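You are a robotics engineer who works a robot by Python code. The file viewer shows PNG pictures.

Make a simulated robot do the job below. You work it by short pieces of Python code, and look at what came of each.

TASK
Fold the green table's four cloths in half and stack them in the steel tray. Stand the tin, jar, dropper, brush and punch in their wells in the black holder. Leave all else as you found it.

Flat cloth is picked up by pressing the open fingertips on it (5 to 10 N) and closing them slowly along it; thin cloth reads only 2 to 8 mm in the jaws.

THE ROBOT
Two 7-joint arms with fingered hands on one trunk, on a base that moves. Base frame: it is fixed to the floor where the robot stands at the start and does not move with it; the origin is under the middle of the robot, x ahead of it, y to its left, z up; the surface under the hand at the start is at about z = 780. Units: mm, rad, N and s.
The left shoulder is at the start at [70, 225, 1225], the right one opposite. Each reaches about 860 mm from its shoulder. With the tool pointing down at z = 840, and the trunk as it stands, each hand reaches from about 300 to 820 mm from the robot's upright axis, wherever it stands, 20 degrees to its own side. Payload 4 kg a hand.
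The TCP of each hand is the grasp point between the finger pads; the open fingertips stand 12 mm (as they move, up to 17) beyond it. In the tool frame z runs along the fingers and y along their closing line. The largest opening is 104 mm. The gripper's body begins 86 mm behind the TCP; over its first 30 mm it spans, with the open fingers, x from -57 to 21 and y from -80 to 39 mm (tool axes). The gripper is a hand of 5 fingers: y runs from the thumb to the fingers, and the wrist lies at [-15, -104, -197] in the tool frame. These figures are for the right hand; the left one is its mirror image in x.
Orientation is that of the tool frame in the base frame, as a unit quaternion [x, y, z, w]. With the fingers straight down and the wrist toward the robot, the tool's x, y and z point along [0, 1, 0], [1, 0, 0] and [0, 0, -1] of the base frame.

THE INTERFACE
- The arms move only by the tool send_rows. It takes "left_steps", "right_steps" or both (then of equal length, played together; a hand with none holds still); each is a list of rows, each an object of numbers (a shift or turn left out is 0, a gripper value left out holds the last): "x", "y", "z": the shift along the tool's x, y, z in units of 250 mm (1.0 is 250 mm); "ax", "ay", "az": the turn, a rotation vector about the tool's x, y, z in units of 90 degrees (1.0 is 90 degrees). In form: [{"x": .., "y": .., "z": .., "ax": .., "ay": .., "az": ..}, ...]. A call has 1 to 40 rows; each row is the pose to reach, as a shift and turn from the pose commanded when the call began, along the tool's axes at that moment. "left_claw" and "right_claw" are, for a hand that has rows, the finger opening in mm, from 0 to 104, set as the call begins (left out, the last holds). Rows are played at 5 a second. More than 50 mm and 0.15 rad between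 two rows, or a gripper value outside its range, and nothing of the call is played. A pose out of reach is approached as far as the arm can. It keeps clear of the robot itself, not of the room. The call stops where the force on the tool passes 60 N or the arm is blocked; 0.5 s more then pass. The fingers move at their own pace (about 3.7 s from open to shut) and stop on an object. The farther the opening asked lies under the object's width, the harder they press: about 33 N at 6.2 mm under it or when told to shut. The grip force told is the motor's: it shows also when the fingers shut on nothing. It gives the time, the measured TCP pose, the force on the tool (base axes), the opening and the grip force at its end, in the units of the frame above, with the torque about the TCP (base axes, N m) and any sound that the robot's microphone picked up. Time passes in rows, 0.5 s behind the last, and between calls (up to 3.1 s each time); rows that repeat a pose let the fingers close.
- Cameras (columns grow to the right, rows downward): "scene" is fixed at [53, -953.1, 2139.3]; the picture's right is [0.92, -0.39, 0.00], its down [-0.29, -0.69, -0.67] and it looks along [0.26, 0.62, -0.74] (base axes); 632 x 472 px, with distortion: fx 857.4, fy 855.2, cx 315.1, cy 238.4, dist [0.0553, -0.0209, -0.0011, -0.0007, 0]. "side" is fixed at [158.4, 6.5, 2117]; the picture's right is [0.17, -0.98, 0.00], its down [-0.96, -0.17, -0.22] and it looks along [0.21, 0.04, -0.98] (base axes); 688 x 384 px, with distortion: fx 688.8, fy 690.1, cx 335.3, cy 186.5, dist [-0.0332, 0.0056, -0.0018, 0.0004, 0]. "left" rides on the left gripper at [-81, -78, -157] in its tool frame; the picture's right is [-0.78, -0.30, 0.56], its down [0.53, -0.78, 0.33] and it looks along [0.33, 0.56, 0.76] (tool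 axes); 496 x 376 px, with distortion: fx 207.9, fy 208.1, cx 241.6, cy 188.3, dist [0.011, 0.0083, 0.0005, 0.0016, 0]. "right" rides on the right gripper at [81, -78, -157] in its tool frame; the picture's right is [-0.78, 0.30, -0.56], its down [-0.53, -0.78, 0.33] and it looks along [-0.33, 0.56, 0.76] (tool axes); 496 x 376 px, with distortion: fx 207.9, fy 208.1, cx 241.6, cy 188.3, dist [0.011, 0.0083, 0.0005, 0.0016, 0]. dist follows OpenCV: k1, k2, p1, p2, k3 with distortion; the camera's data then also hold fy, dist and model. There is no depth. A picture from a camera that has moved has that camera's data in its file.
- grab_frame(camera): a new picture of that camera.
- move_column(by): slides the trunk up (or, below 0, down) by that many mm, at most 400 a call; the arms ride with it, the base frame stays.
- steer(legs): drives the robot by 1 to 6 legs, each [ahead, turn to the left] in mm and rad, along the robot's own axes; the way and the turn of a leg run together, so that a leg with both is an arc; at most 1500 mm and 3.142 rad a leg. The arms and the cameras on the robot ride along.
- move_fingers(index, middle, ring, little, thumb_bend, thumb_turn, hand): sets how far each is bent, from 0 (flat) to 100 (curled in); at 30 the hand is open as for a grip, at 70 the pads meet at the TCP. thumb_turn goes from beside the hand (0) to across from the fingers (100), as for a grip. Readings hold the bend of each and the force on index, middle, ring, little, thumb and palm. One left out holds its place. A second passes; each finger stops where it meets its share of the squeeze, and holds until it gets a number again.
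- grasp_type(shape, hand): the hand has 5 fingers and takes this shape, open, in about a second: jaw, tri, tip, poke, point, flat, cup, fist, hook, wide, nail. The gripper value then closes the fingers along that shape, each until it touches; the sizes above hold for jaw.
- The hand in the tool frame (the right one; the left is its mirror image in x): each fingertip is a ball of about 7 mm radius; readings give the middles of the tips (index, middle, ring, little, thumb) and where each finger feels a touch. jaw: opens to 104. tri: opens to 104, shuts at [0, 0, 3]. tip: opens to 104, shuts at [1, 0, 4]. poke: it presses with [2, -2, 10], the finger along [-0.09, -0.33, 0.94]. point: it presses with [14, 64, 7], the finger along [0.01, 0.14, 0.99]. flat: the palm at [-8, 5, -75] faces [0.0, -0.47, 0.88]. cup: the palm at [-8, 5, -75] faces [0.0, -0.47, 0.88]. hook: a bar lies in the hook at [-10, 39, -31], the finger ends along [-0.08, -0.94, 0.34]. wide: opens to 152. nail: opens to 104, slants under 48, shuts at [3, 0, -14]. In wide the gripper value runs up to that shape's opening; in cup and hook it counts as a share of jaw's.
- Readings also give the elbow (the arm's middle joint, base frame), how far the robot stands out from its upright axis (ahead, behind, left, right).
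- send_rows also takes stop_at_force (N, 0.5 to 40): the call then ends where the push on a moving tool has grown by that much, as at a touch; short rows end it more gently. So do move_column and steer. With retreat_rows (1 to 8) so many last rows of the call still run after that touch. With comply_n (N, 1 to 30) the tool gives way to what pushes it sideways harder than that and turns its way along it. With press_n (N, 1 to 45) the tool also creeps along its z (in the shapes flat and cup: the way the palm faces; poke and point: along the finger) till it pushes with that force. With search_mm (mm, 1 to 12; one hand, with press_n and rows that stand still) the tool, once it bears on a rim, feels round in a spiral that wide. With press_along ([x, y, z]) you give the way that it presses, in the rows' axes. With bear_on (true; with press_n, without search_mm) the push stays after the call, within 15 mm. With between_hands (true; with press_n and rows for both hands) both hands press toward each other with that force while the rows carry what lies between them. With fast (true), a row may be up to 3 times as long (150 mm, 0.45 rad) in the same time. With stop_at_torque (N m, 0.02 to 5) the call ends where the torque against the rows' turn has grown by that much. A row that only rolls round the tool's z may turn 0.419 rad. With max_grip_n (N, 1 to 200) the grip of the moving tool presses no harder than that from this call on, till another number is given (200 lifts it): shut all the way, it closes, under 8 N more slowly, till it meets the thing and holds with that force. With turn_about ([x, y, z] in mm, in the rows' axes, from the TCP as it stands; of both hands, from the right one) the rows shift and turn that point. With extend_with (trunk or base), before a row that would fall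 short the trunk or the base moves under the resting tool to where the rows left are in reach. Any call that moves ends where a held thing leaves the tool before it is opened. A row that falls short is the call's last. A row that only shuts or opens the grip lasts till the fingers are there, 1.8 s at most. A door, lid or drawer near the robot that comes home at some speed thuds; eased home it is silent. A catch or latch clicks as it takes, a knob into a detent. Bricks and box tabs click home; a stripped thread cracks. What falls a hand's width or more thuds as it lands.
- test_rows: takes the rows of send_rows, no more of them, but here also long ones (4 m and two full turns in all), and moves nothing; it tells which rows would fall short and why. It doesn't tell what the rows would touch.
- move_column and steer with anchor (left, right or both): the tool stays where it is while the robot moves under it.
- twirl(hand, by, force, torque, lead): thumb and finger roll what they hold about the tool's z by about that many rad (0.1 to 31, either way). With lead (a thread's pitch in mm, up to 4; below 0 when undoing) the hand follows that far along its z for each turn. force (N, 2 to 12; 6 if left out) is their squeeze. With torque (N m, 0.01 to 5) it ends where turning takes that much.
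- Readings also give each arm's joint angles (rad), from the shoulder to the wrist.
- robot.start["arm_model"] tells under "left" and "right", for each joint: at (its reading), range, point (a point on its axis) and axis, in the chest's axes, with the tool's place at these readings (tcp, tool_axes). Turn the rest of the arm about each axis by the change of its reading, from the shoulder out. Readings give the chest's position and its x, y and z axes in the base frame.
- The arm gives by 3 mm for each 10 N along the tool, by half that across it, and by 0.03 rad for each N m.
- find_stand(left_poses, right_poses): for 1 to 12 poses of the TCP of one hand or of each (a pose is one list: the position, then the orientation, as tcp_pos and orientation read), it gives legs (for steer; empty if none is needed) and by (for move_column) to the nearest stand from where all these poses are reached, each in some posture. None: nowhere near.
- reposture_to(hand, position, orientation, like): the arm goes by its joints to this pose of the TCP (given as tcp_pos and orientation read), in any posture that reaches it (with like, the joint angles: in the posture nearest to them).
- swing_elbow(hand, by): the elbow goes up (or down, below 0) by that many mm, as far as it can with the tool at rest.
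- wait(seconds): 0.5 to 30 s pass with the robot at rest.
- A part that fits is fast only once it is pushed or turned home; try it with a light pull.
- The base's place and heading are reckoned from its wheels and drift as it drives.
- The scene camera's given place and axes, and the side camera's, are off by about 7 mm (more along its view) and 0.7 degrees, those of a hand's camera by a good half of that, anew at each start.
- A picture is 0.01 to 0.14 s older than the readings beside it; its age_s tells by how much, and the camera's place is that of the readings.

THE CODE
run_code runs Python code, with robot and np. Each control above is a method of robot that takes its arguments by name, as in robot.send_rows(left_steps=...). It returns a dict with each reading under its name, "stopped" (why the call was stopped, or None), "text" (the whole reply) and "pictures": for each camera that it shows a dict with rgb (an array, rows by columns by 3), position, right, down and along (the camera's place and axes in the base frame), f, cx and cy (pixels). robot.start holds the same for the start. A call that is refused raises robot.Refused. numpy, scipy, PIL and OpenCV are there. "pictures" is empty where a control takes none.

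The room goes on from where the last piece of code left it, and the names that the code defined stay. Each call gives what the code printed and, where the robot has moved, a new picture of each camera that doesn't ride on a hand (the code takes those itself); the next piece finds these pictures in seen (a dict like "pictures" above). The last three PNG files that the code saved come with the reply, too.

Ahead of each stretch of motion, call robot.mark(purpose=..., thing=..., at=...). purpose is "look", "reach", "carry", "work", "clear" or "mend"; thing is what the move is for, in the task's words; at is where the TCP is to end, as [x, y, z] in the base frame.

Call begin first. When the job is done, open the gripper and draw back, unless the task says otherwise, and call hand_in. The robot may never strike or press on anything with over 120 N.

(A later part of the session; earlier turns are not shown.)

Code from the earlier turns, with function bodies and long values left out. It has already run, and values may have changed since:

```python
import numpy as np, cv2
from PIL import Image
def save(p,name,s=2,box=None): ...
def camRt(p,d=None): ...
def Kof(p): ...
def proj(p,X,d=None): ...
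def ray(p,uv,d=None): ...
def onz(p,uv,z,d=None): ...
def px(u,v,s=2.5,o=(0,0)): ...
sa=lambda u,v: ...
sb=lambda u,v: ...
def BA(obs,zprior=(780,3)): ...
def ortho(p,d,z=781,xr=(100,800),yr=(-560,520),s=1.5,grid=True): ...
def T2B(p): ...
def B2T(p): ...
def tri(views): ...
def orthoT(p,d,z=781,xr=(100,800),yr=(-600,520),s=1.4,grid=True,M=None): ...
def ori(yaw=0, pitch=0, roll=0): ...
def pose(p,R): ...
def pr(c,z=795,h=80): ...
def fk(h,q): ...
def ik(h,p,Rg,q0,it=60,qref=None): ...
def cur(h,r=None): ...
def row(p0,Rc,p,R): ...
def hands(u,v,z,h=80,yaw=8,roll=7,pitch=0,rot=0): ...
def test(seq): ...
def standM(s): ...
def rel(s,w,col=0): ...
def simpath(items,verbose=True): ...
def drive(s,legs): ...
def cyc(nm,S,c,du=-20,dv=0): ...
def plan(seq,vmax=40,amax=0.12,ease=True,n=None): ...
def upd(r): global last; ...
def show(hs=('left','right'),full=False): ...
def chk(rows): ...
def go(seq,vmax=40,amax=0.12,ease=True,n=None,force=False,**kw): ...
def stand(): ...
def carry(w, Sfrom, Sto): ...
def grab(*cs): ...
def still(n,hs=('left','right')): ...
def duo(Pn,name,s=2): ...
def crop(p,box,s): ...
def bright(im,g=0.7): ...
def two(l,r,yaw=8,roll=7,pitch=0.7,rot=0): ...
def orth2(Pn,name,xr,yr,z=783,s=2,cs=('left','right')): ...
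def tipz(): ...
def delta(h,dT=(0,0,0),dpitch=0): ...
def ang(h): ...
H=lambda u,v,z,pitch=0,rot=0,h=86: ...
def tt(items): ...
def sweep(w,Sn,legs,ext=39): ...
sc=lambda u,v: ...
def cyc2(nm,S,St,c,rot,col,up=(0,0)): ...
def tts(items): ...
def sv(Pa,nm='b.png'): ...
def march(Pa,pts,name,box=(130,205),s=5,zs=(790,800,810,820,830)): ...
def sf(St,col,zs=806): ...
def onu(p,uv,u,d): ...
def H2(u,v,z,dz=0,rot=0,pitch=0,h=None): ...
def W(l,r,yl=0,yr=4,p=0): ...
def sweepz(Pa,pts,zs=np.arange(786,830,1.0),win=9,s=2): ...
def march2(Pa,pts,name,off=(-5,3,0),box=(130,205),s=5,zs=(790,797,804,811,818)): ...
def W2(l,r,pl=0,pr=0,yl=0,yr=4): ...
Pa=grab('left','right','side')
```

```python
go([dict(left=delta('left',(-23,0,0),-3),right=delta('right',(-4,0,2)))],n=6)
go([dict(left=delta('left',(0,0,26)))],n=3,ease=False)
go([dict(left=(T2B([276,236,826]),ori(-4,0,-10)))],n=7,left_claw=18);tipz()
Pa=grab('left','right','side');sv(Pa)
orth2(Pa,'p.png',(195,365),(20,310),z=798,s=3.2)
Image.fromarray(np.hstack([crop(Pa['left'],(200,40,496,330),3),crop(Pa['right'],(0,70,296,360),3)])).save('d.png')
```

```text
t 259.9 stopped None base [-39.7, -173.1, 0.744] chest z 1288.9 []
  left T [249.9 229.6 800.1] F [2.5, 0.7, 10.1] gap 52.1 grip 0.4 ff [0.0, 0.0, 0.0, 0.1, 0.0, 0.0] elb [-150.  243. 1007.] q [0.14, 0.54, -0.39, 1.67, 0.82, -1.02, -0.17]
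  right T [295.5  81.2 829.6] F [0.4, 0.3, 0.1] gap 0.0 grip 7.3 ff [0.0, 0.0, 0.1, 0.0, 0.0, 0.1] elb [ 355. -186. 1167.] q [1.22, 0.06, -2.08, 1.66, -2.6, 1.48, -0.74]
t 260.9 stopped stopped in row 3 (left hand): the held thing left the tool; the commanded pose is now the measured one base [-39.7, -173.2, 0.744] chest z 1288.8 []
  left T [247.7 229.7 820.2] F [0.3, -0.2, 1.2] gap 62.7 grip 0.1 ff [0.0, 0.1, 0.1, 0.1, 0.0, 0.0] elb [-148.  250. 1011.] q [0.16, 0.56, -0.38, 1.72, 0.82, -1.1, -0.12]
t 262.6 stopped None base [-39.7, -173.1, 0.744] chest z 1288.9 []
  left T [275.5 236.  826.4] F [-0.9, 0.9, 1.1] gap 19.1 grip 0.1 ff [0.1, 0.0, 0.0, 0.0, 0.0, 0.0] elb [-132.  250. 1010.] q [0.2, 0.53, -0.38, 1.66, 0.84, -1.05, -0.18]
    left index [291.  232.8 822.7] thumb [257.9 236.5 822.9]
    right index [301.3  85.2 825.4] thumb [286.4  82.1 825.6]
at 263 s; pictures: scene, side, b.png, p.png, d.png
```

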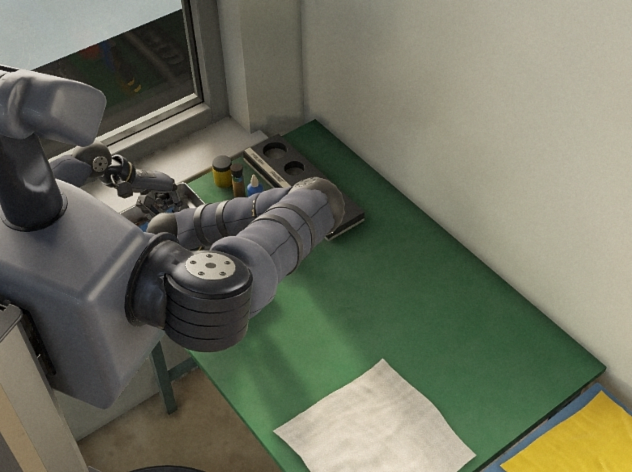

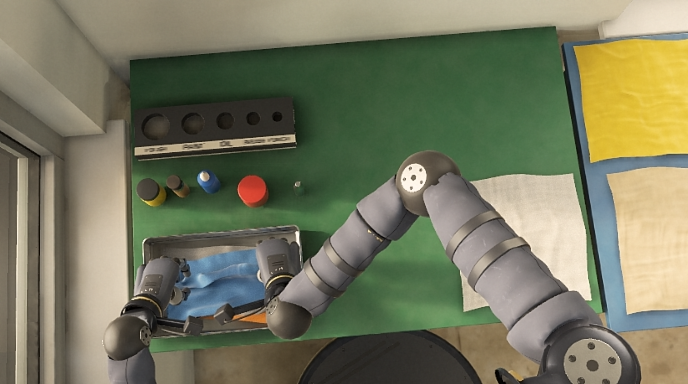

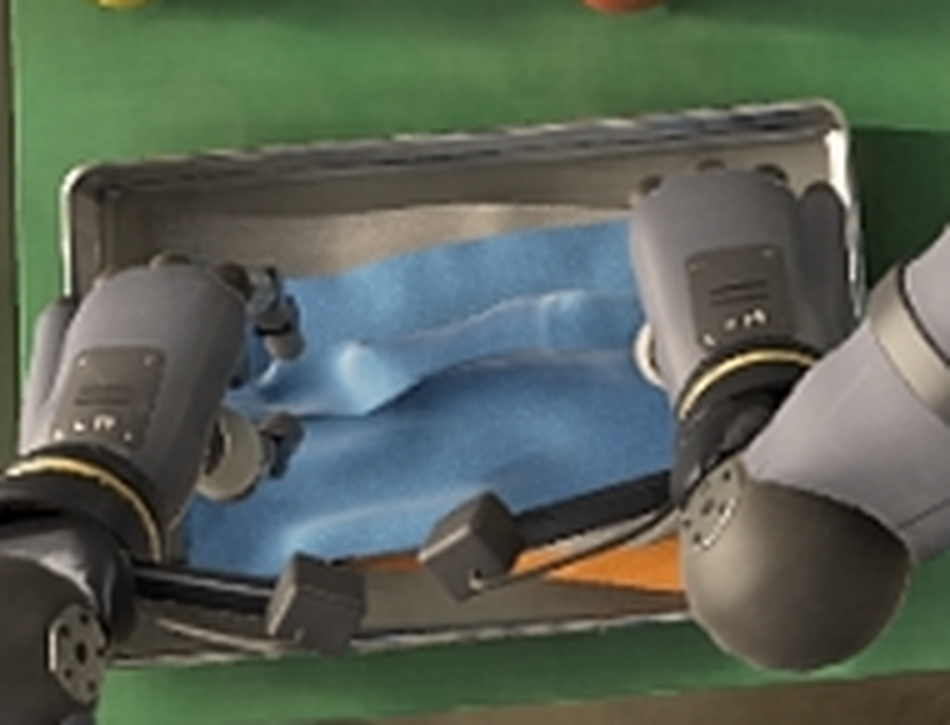

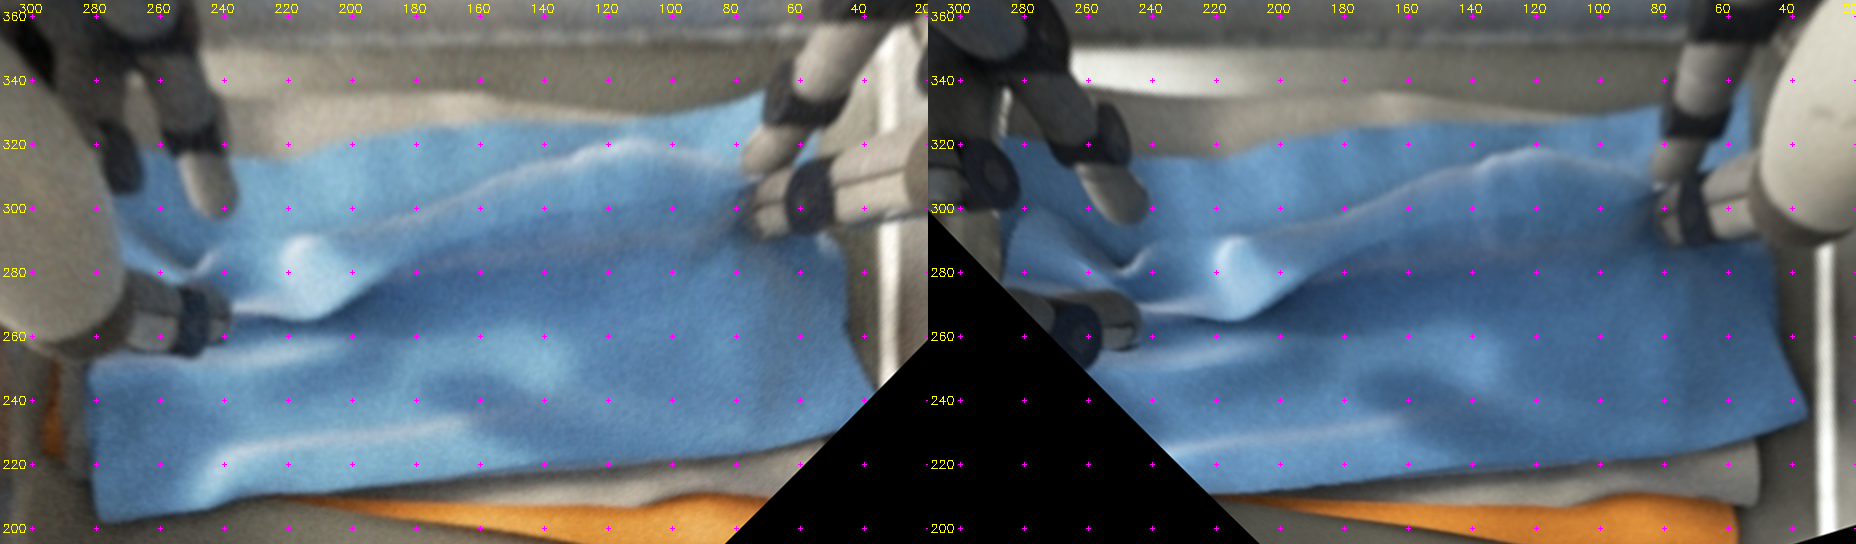

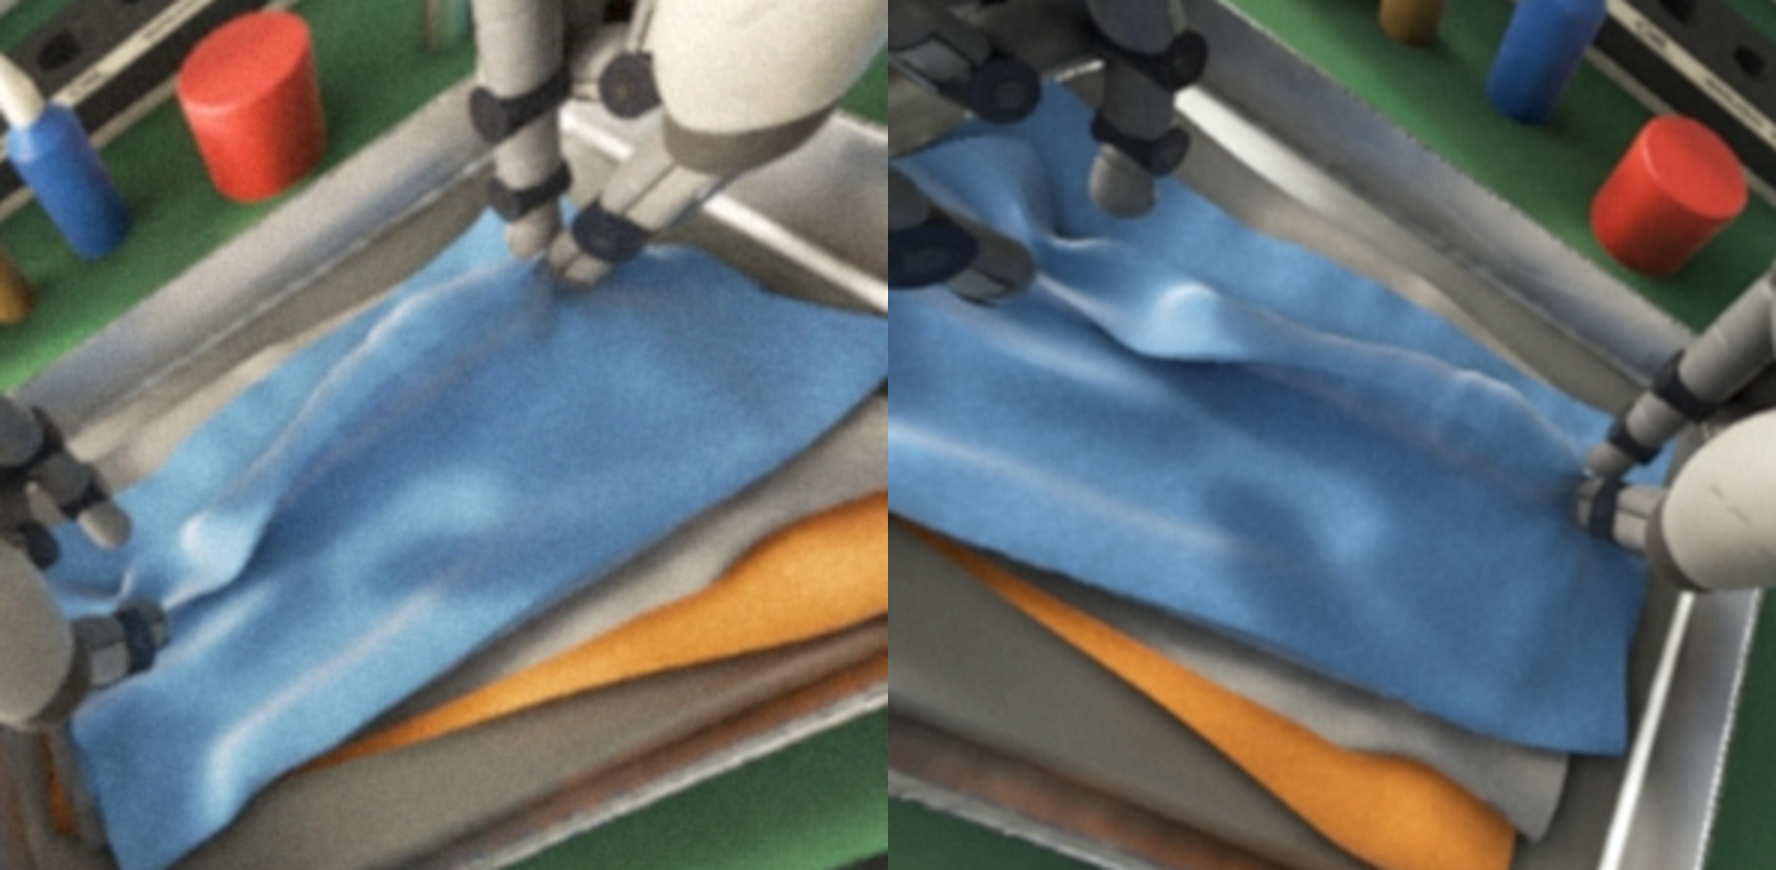

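```python
go([dict(left=(T2B([271,225,812]),ori(-5,0,-11))),dict(left=(T2B([270,224,800.5]),ori(-5,1,-11)))],n=6);tipz()
Pa=grab('left','right');Image.fromarray(np.hstack([crop(Pa['left'],(200,170,350,320),5),crop(Pa['right'],(0,100,150,250),5)])).save('c.png')
go([dict(left=delta('left',(2,0,-0.5)))],n=5,ease=False,left_claw=0,max_grip_n=8);tipz()
go([dict(left=delta('left',(6,0,24)))],n=5);tipz()
Pa=grab('left','right','side');sv(Pa)
Image.fromarray(np.hstack([crop(Pa['left'],(200,40,496,330),3),crop(Pa['right'],(0,70,296,360),3)])).save('d.png')
```

```text
t 264.1 stopped None base [-39.7, -173.1, 0.744] chest z 1288.9 []
  left T [270.9 224.2 800.8] F [-0.3, 0.5, 3.0] gap 19.1 grip 0.1 ff [0.0, 0.0, 0.1, 0.0, 0.0, 0.0] elb [-139.  240. 1004.] q [0.17, 0.51, -0.4, 1.62, 0.87, -0.96, -0.25]
    left index [286.4 220.6 797.5] thumb [253.4 225.  796.9]
    right index [301.2  85.2 825.5] thumb [286.3  82.1 825.7]
t 266.8 stopped None base [-39.7, -173.1, 0.744] chest z 1288.9 []
  left T [271.9 224.  800.7] F [0.8, 0.4, 5.2] gap 0.0 grip 8.2 ff [0.0, 0.0, 0.0, 0.0, 0.1, 0.1] elb [-138.  240. 1004.] q [0.17, 0.51, -0.4, 1.61, 0.87, -0.96, -0.25]
    left index [281.  220.5 796.8] thumb [267.2 221.6 795.5]
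    right index [301.   85.2 825.5] thumb [286.   82.1 825.7]
t 268.2 stopped None base [-39.7, -173.1, 0.744] chest z 1288.9 []
  left T [279.  224.2 824. ] F [-0.3, 0.7, -0.5] gap 0.0 grip 8.3 ff [0.1, 0.1, 0.0, 0.0, 0.0, 0.0] elb [-133.  246. 1007.] q [0.2, 0.52, -0.39, 1.66, 0.87, -1.02, -0.2]
    left index [288.1 220.8 820.1] thumb [274.3 221.8 818.8]
    right index [301.3  85.3 825.4] thumb [286.4  82.2 825.6]
at 268 s; pictures: scene, side, c.png, b.png, d.png
```

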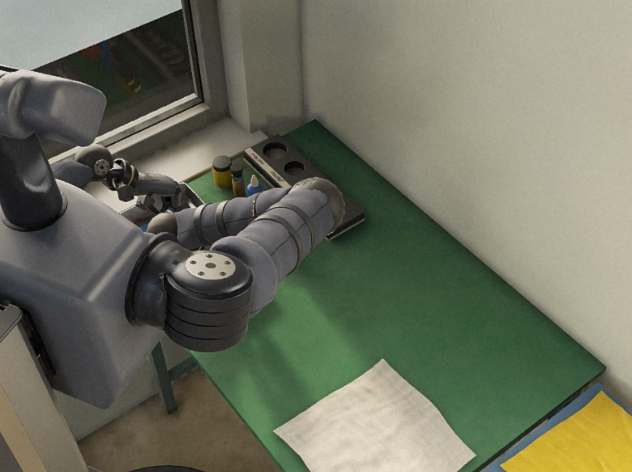

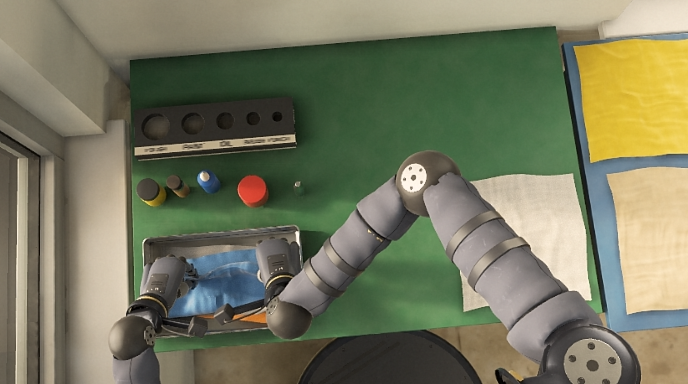

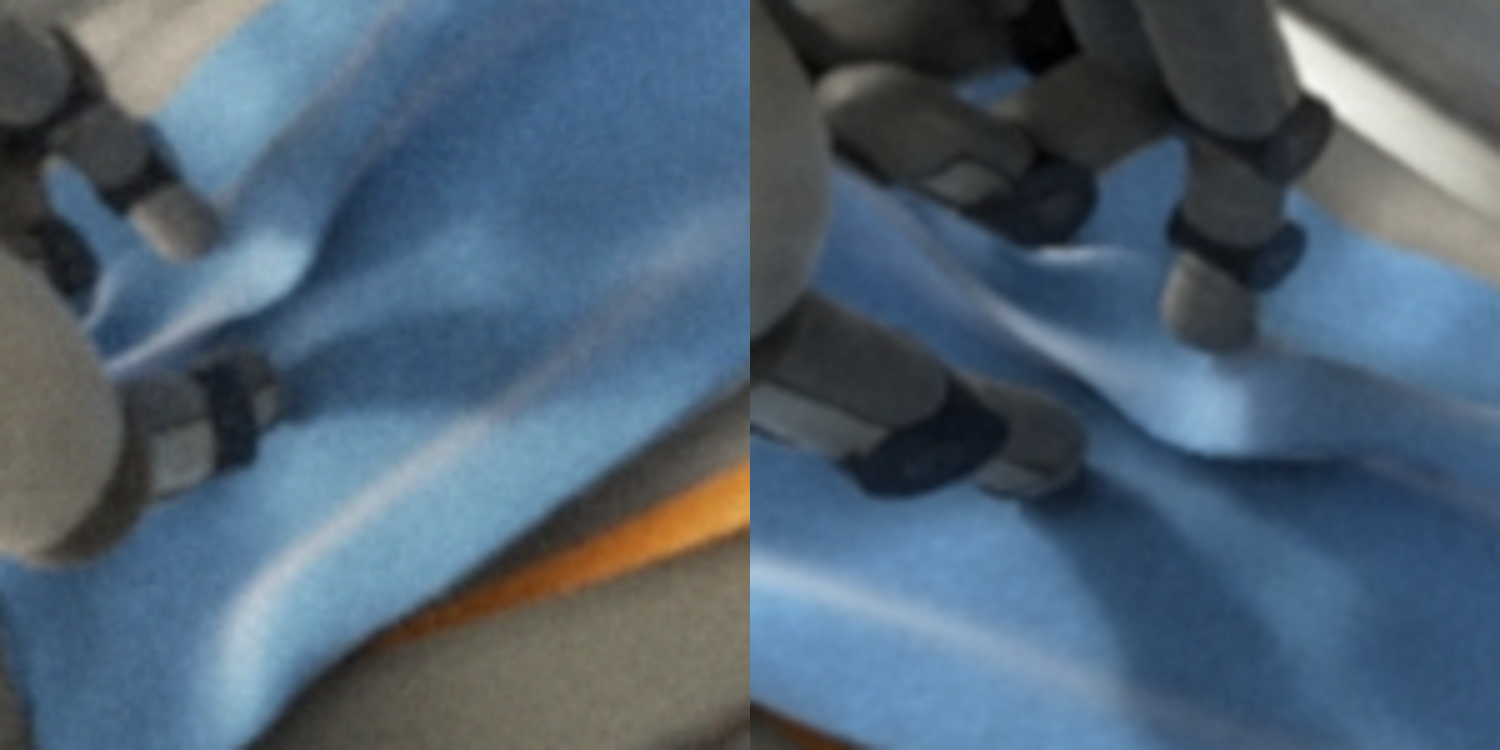

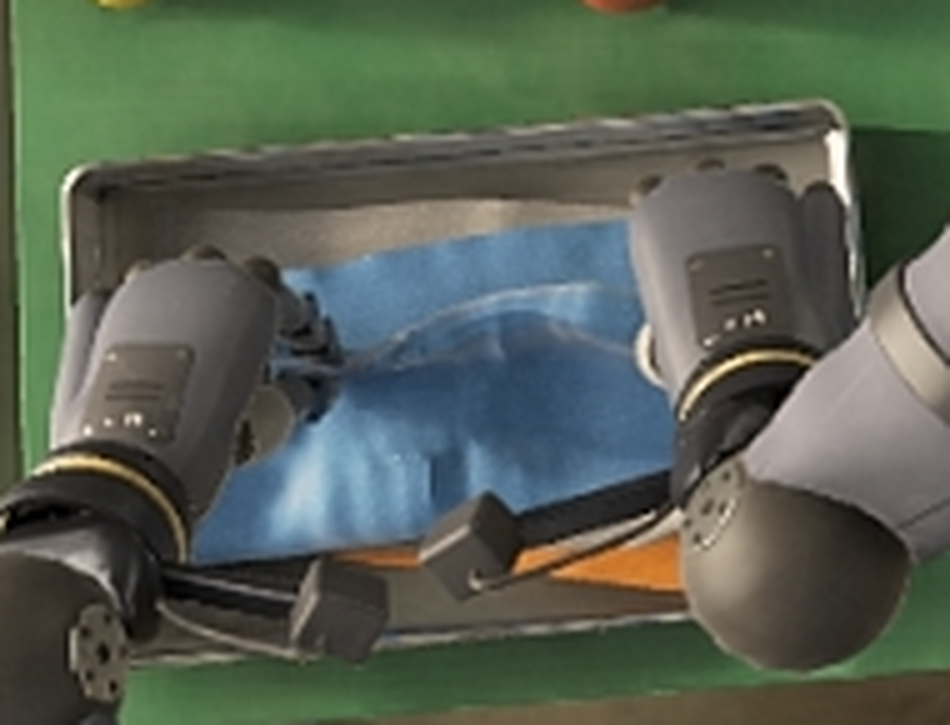

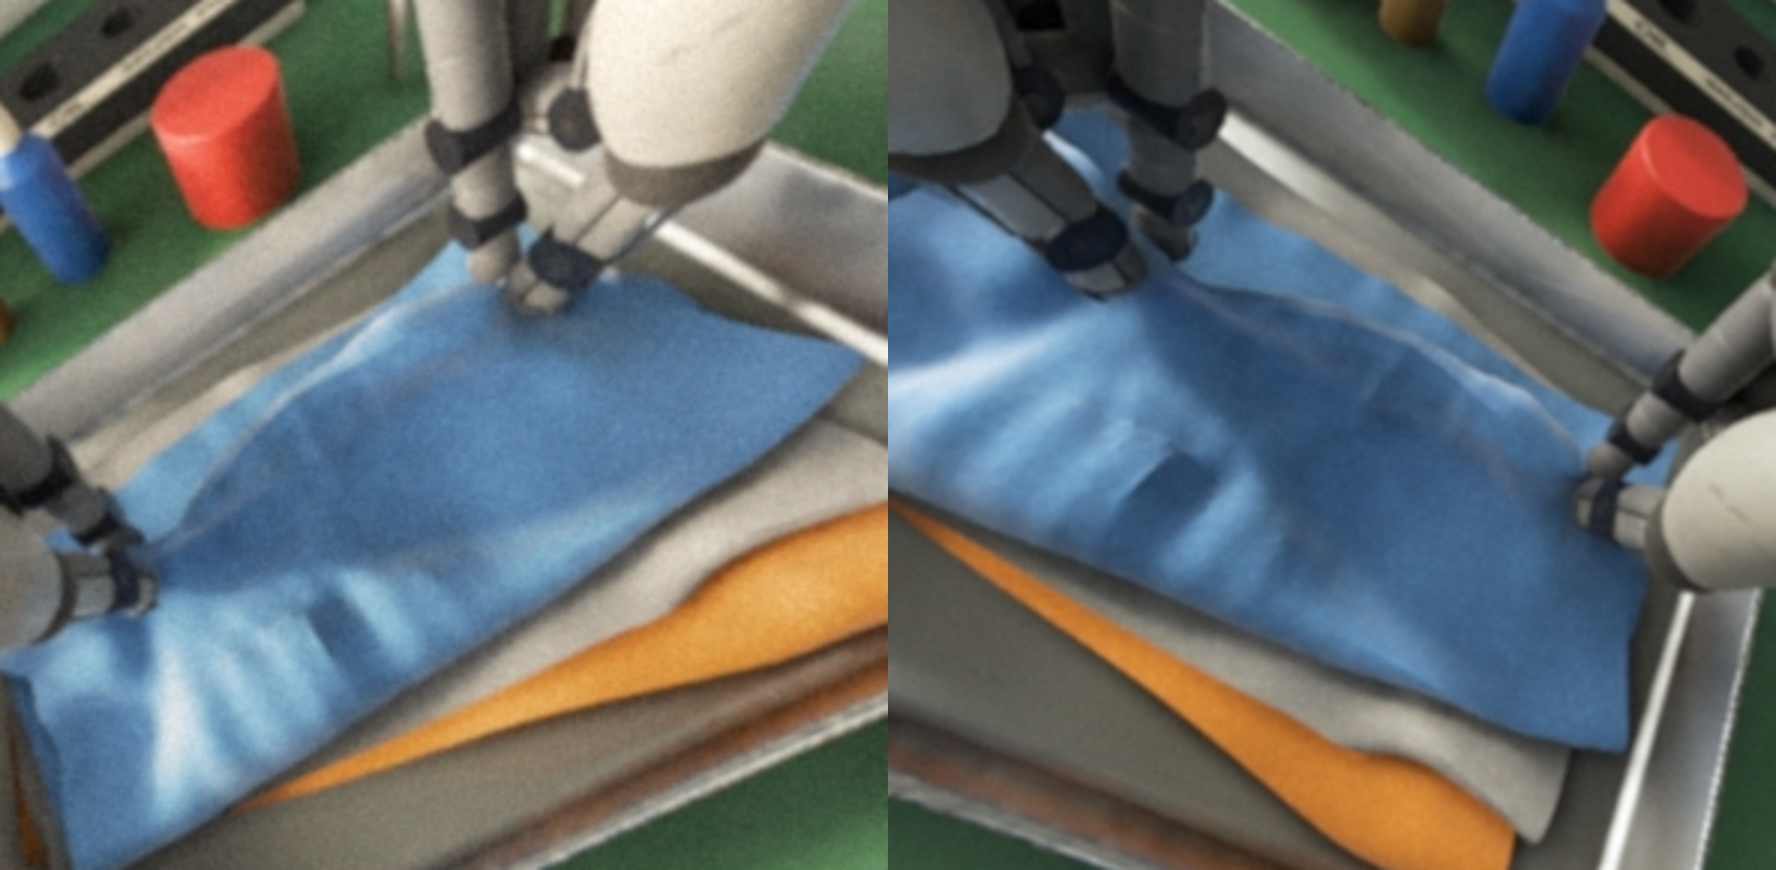

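```python
def W3(l,r,p=0): return dict(left=(T2B(l),ori(-4,p,-11)),right=(T2B(r),ori(4,p,7)))
go([W3([295,225,845],[308,83,850],6),W3([320,226,852],[332,84,854],14)],vmax=14,amax=0.06)
Pa=grab('left','right','side','scene');sv(Pa);save(Pa['scene'],'a.png',8,(130,160,280,300))
Image.fromarray(np.hstack([crop(Pa['left'],(200,40,496,330),3),crop(Pa['right'],(0,70,296,360),3)])).save('d.png')
```

```text
t 270.6 stopped None base [-39.7, -173.1, 0.744] chest z 1288.9 []
  left T [319.8 225.5 851.8] F [-0.6, 0.1, 0.3] gap 0.0 grip 7.8 ff [0.0, 0.0, 0.0, 0.1, 0.0, 0.1] elb [-131.  237. 1002.] q [0.18, 0.48, -0.35, 1.65, 0.94, -0.83, -0.31]
  right T [331.3  83.8 854.6] F [0.6, 1.4, -1.9] gap 0.0 grip 6.7 ff [0.0, 0.0, 0.0, 0.0, 0.0, 0.0] elb [ 353. -173. 1178.] q [1.26, 0.02, -2.14, 1.65, -2.7, 1.62, -0.68]
at 271 s; pictures: scene, side, b.png, a.png, d.png
```

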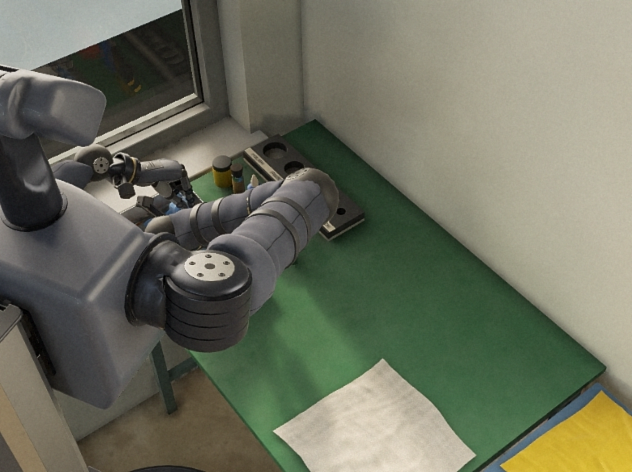

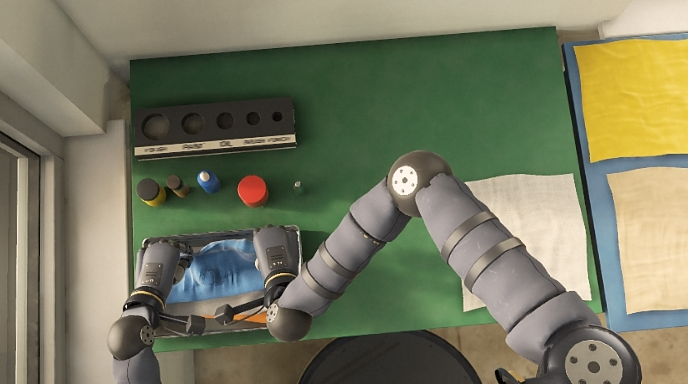

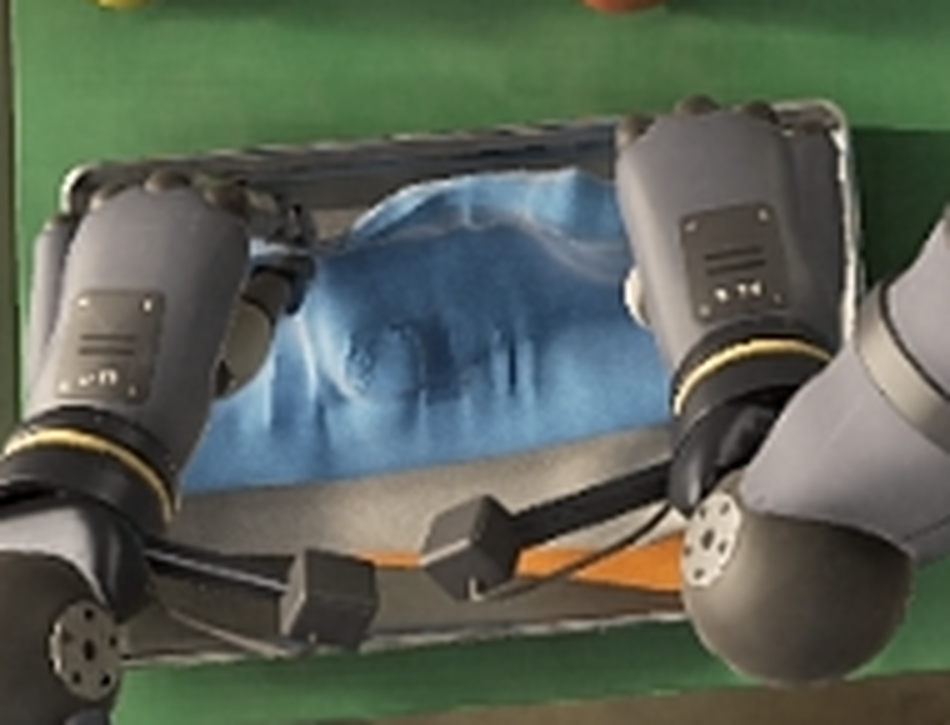

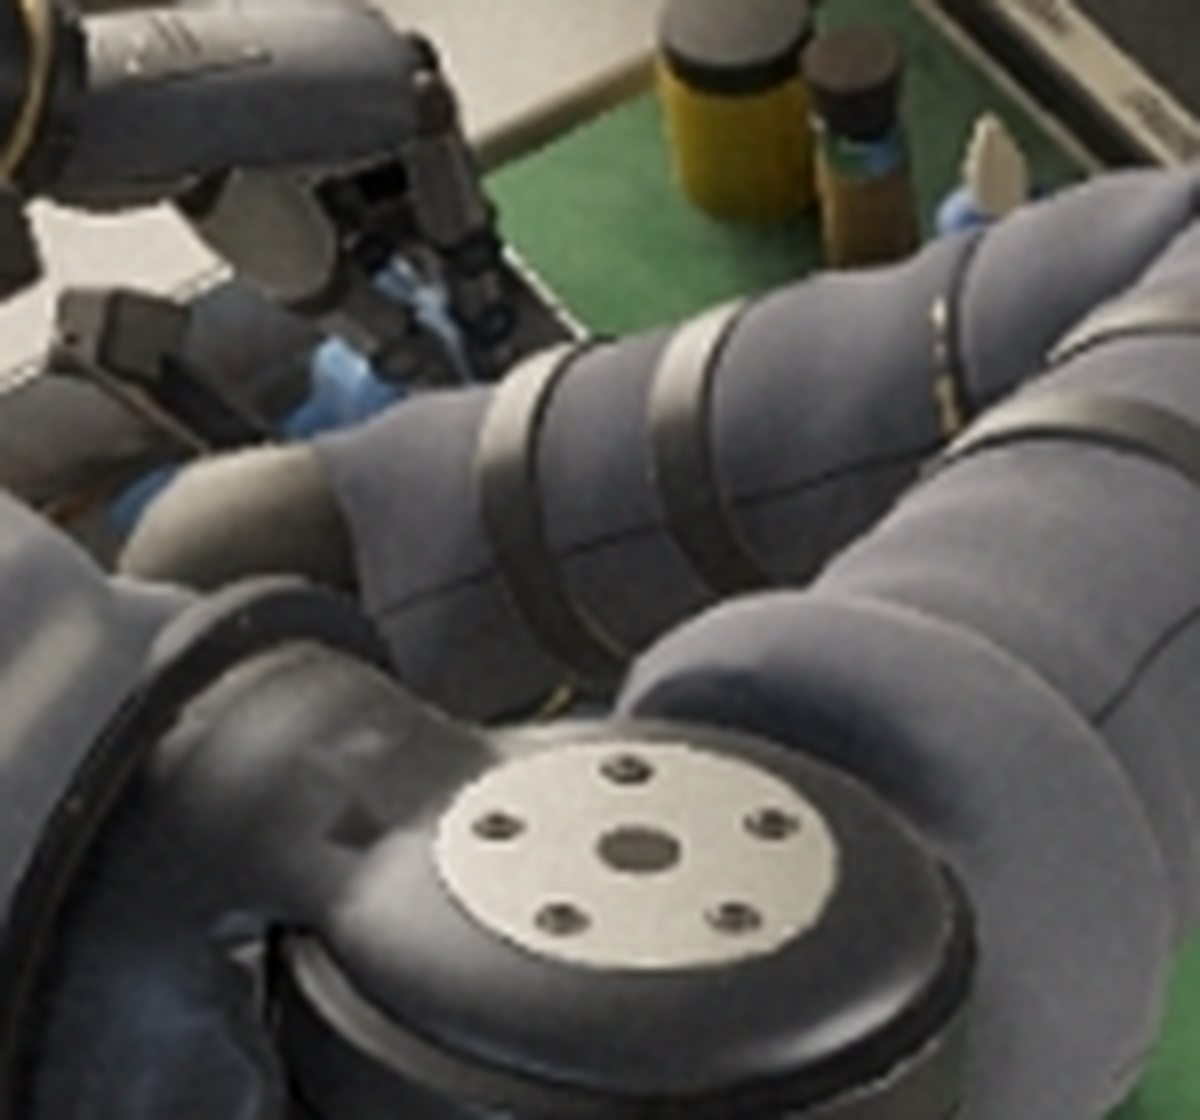

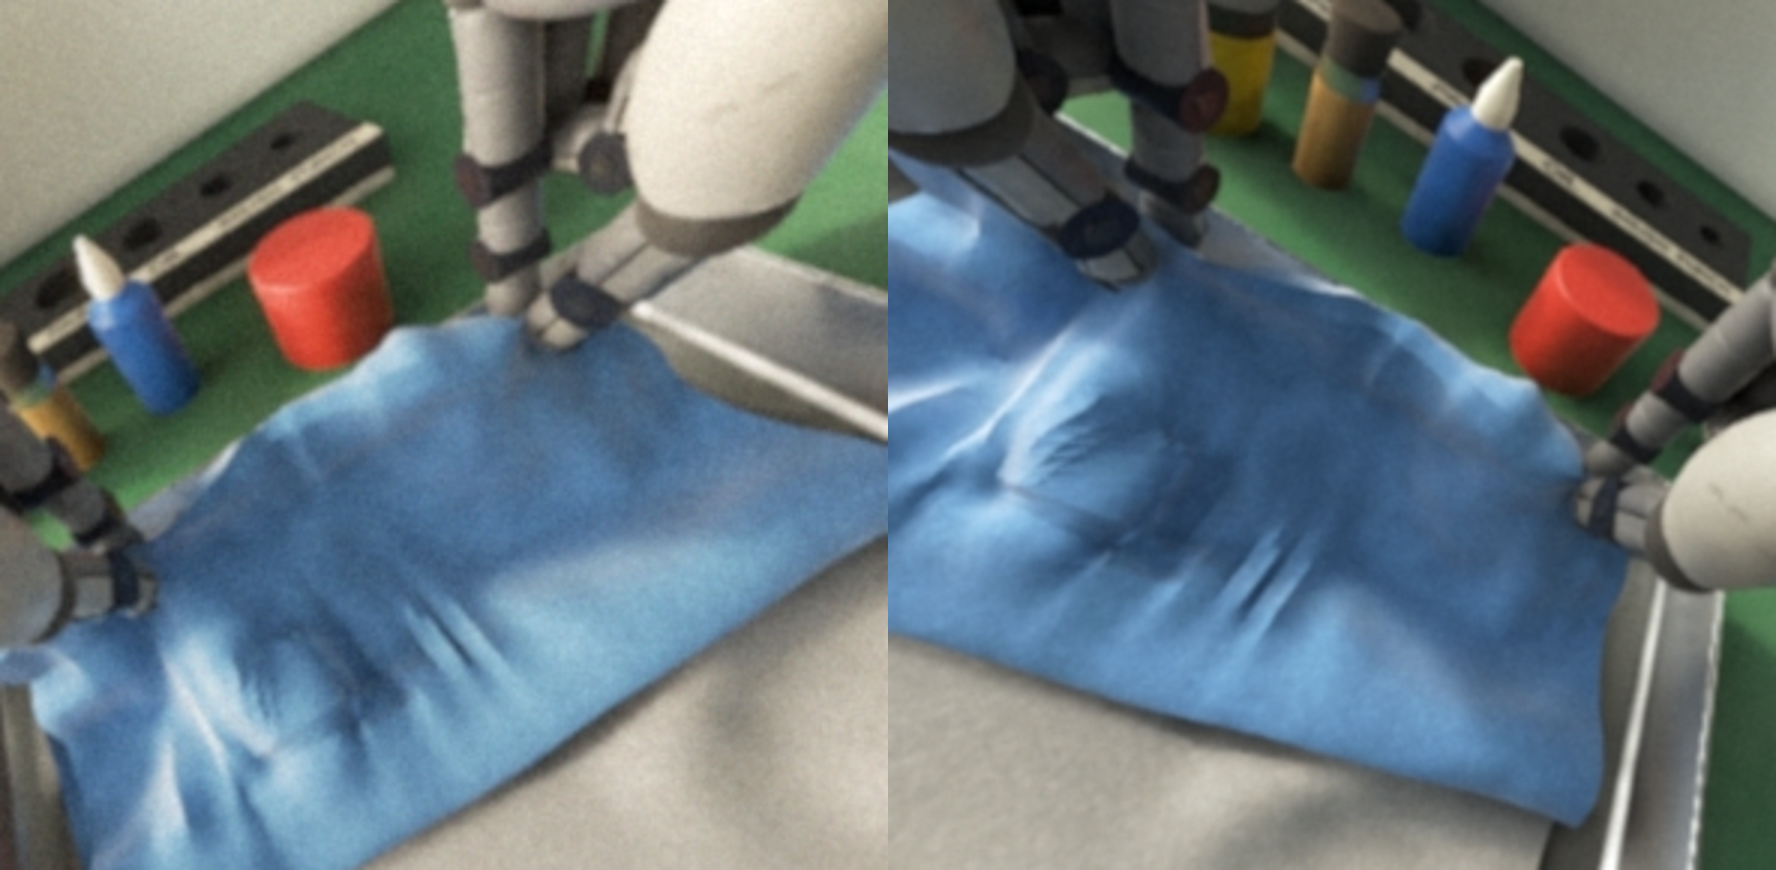

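```python
go([W3([314,226,838],[326,84,840],14),W3([298,226,824],[310,84,826],10),W3([284,226,818],[296,84,820],4)],vmax=12,amax=0.06)
Pa=grab('left','right','side','scene');sv(Pa);orth2(Pa,'p.png',(195,365),(20,310),z=798,s=3.2)
Image.fromarray(np.hstack([crop(Pa['left'],(200,40,496,330),3),crop(Pa['right'],(0,70,296,360),3)])).save('d.png')
```

```text
t 272.7 stopped None base [-39.7, -173.1, 0.744] chest z 1288.9 []
  left T [283.5 226.8 817.6] F [1.4, -0.5, 1.6] gap 0.0 grip 7.9 ff [0.1, 0.1, 0.0, 0.0, 0.0, 0.0] elb [-137.  243. 1006.] q [0.18, 0.52, -0.39, 1.64, 0.88, -0.95, -0.23]
  right T [296.2  83.6 819.7] F [0.2, 0.5, -0.1] gap 0.0 grip 7.4 ff [0.1, 0.0, 0.1, 0.0, 0.1, 0.0] elb [ 348. -177. 1160.] q [1.2, 0.02, -2.12, 1.62, -2.65, 1.5, -0.69]
at 273 s; pictures: scene, side, b.png, p.png, d.png
```

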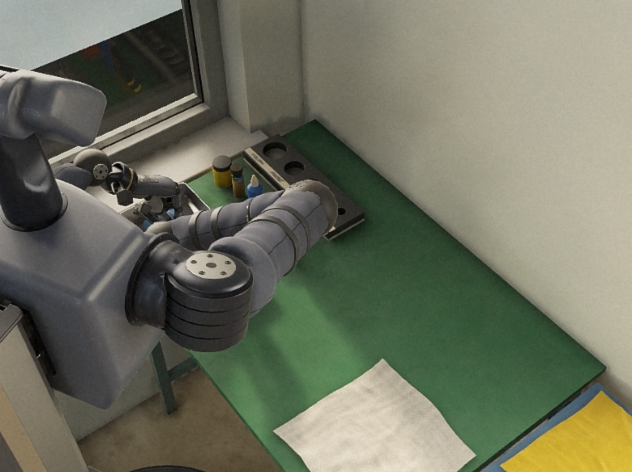

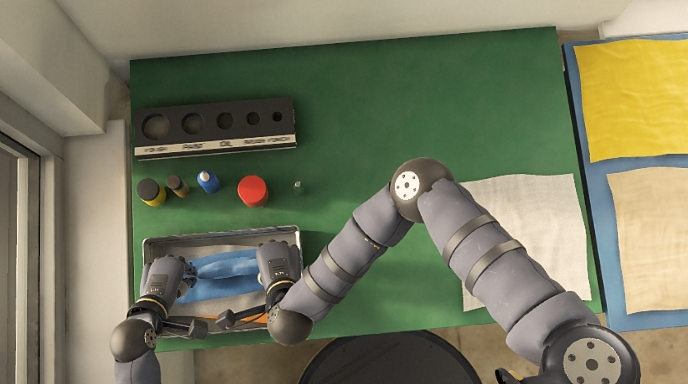

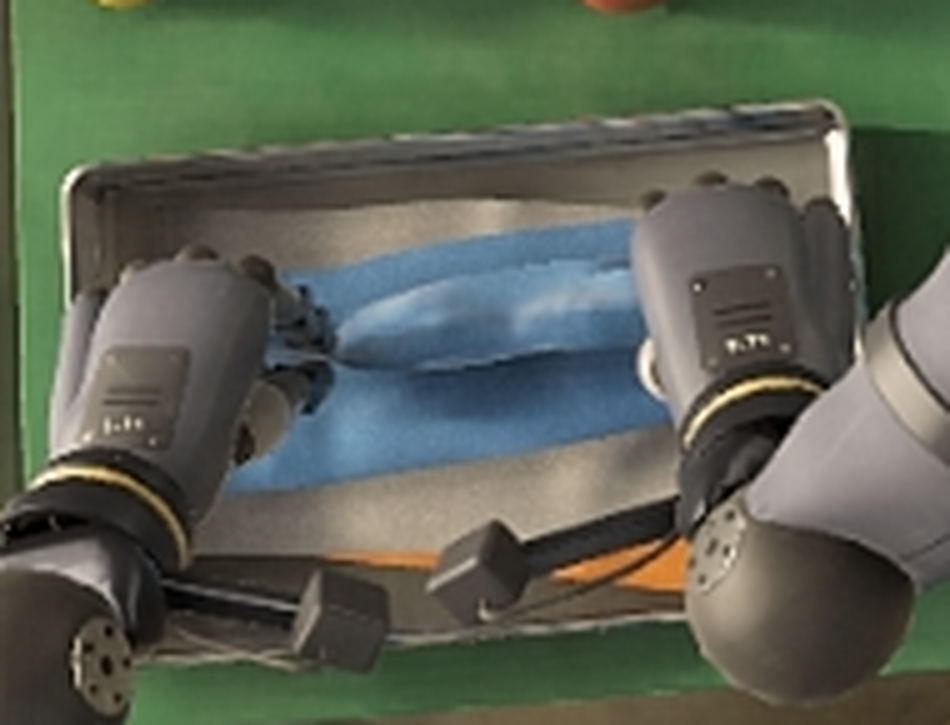

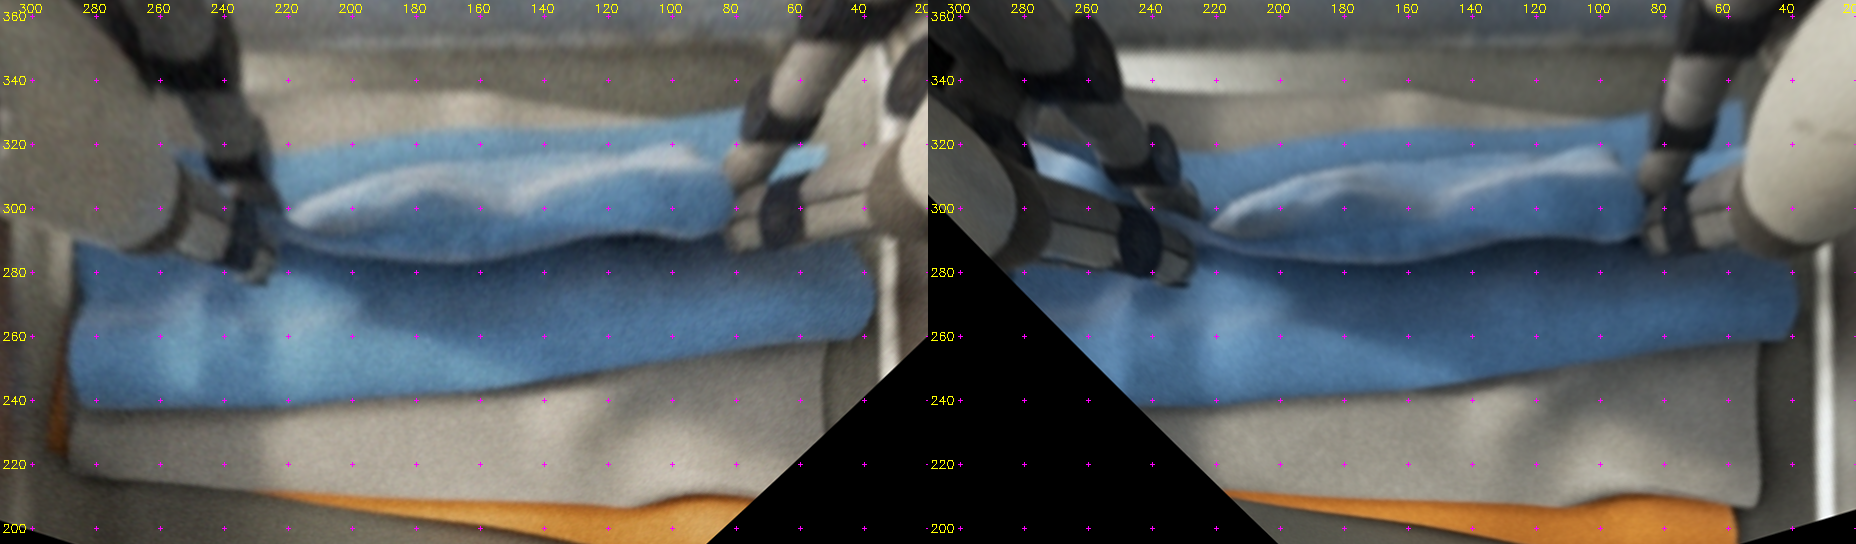

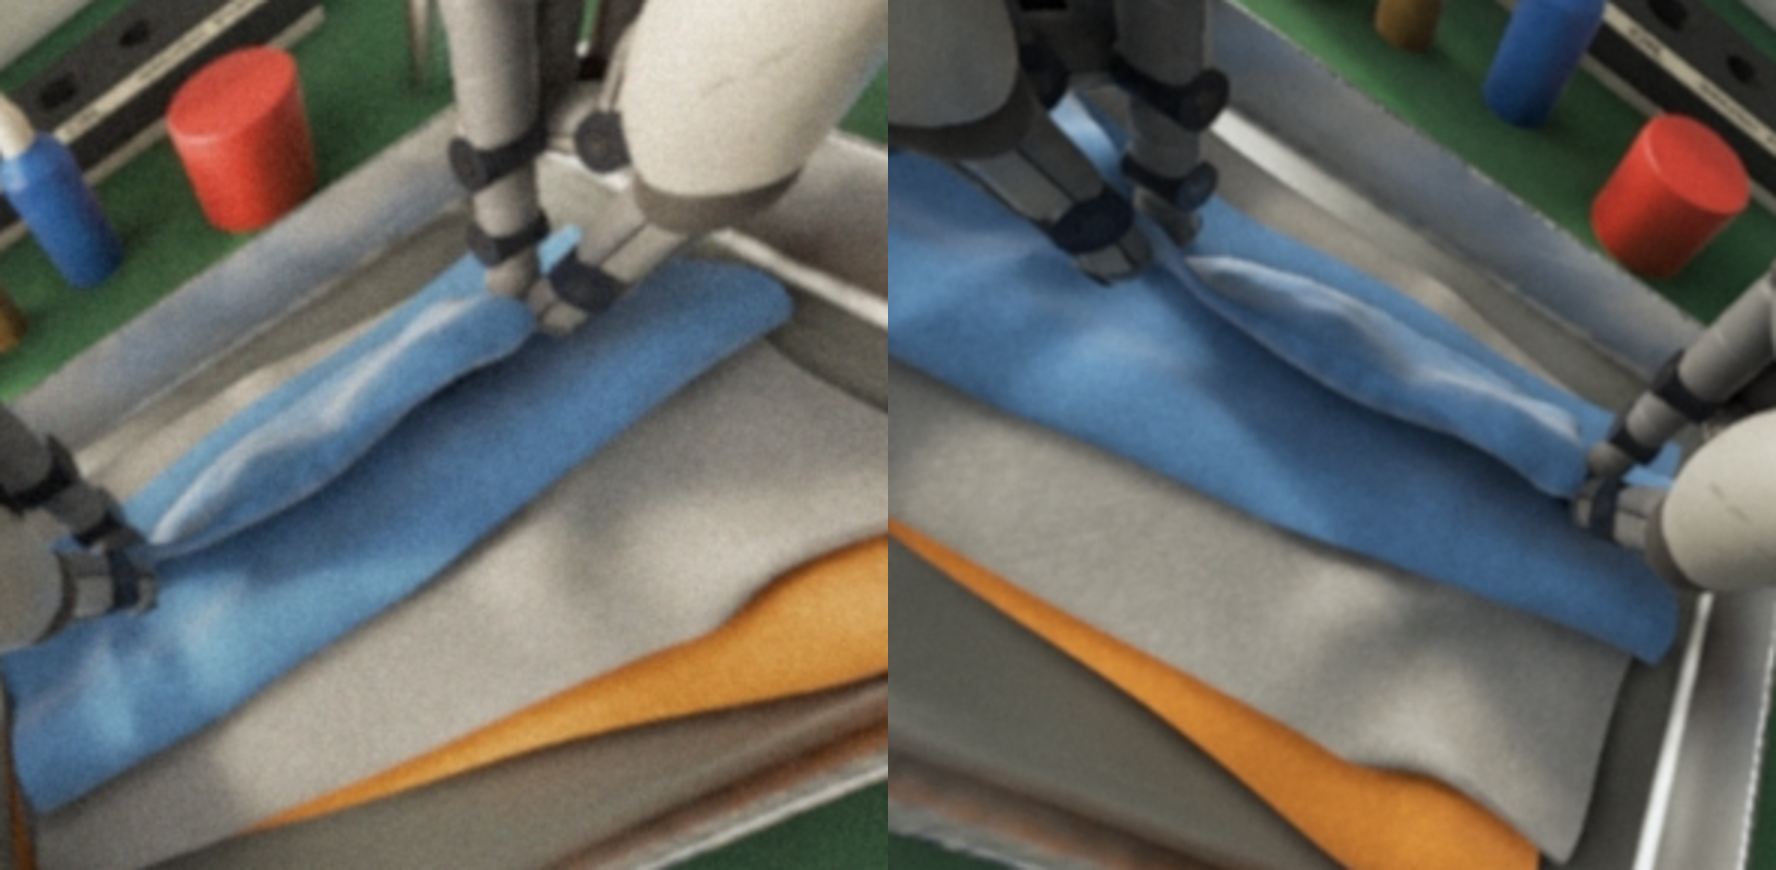

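```python
go([W3([280,226,860],[290,84,858],0),W3([262,226,882],[276,84,876],0),W3([235,226,886],[250,83,878],0),W3([206,226,870],[220,82,860],0)],vmax=16,amax=0.06)
Pa=grab('left','right','side');sv(Pa,'c.png')
go([W3([232,227,866],[245,83,856],0),W3([262,228,846],[273,84,838],0),W3([281,229,820],[290,85,818],2)],vmax=14,amax=0.06)
Pa=grab('left','right','side','scene');orth2(Pa,'p.png',(195,365),(20,310),z=798,s=3.2)
Image.fromarray(np.hstack([crop(Pa['left'],(200,40,496,330),3),crop(Pa['right'],(0,70,296,360),3)])).save('d.png')
```

```text
t 275.5 stopped None base [-39.7, -173.1, 0.744] chest z 1288.1 []
  left T [206.  225.9 869.7] F [0.1, 1.2, 1.0] gap 0.0 grip 8.7 ff [0.0, 0.0, 0.0, 0.1, 0.0, 0.0] elb [-203.  261. 1028.] q [-0.0, 0.68, -0.26, 1.97, 0.9, -1.09, -0.08]
  right T [220.2  81.3 859.6] F [0.1, -0.2, 0.0] gap 0.0 grip 6.6 ff [0.0, 0.0, 0.0, 0.1, 0.0, 0.0] elb [ 336. -165. 1150.] q [1.16, -0.02, -2.0, 1.78, -2.59, 1.71, -0.68]
t 277.9 stopped None base [-39.7, -173.1, 0.744] chest z 1288.2 []
  left T [281.3 228.8 820.1] F [0.3, -1.2, 1.5] gap 0.0 grip 7.1 ff [0.0, 0.0, 0.0, 0.0, 0.1, 0.0] elb [-133.  245. 1006.] q [0.19, 0.51, -0.39, 1.65, 0.86, -1.0, -0.2]
  right T [289.9  85.3 818.1] F [0.7, 1.2, 0.2] gap 0.0 grip 7.2 ff [0.1, 0.0, 0.1, 0.1, 0.0, 0.1] elb [ 347. -185. 1148.] q [1.16, 0.05, -2.05, 1.62, -2.65, 1.5, -0.74]
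at 278 s; pictures: scene, side, c.png, p.png, d.png
```

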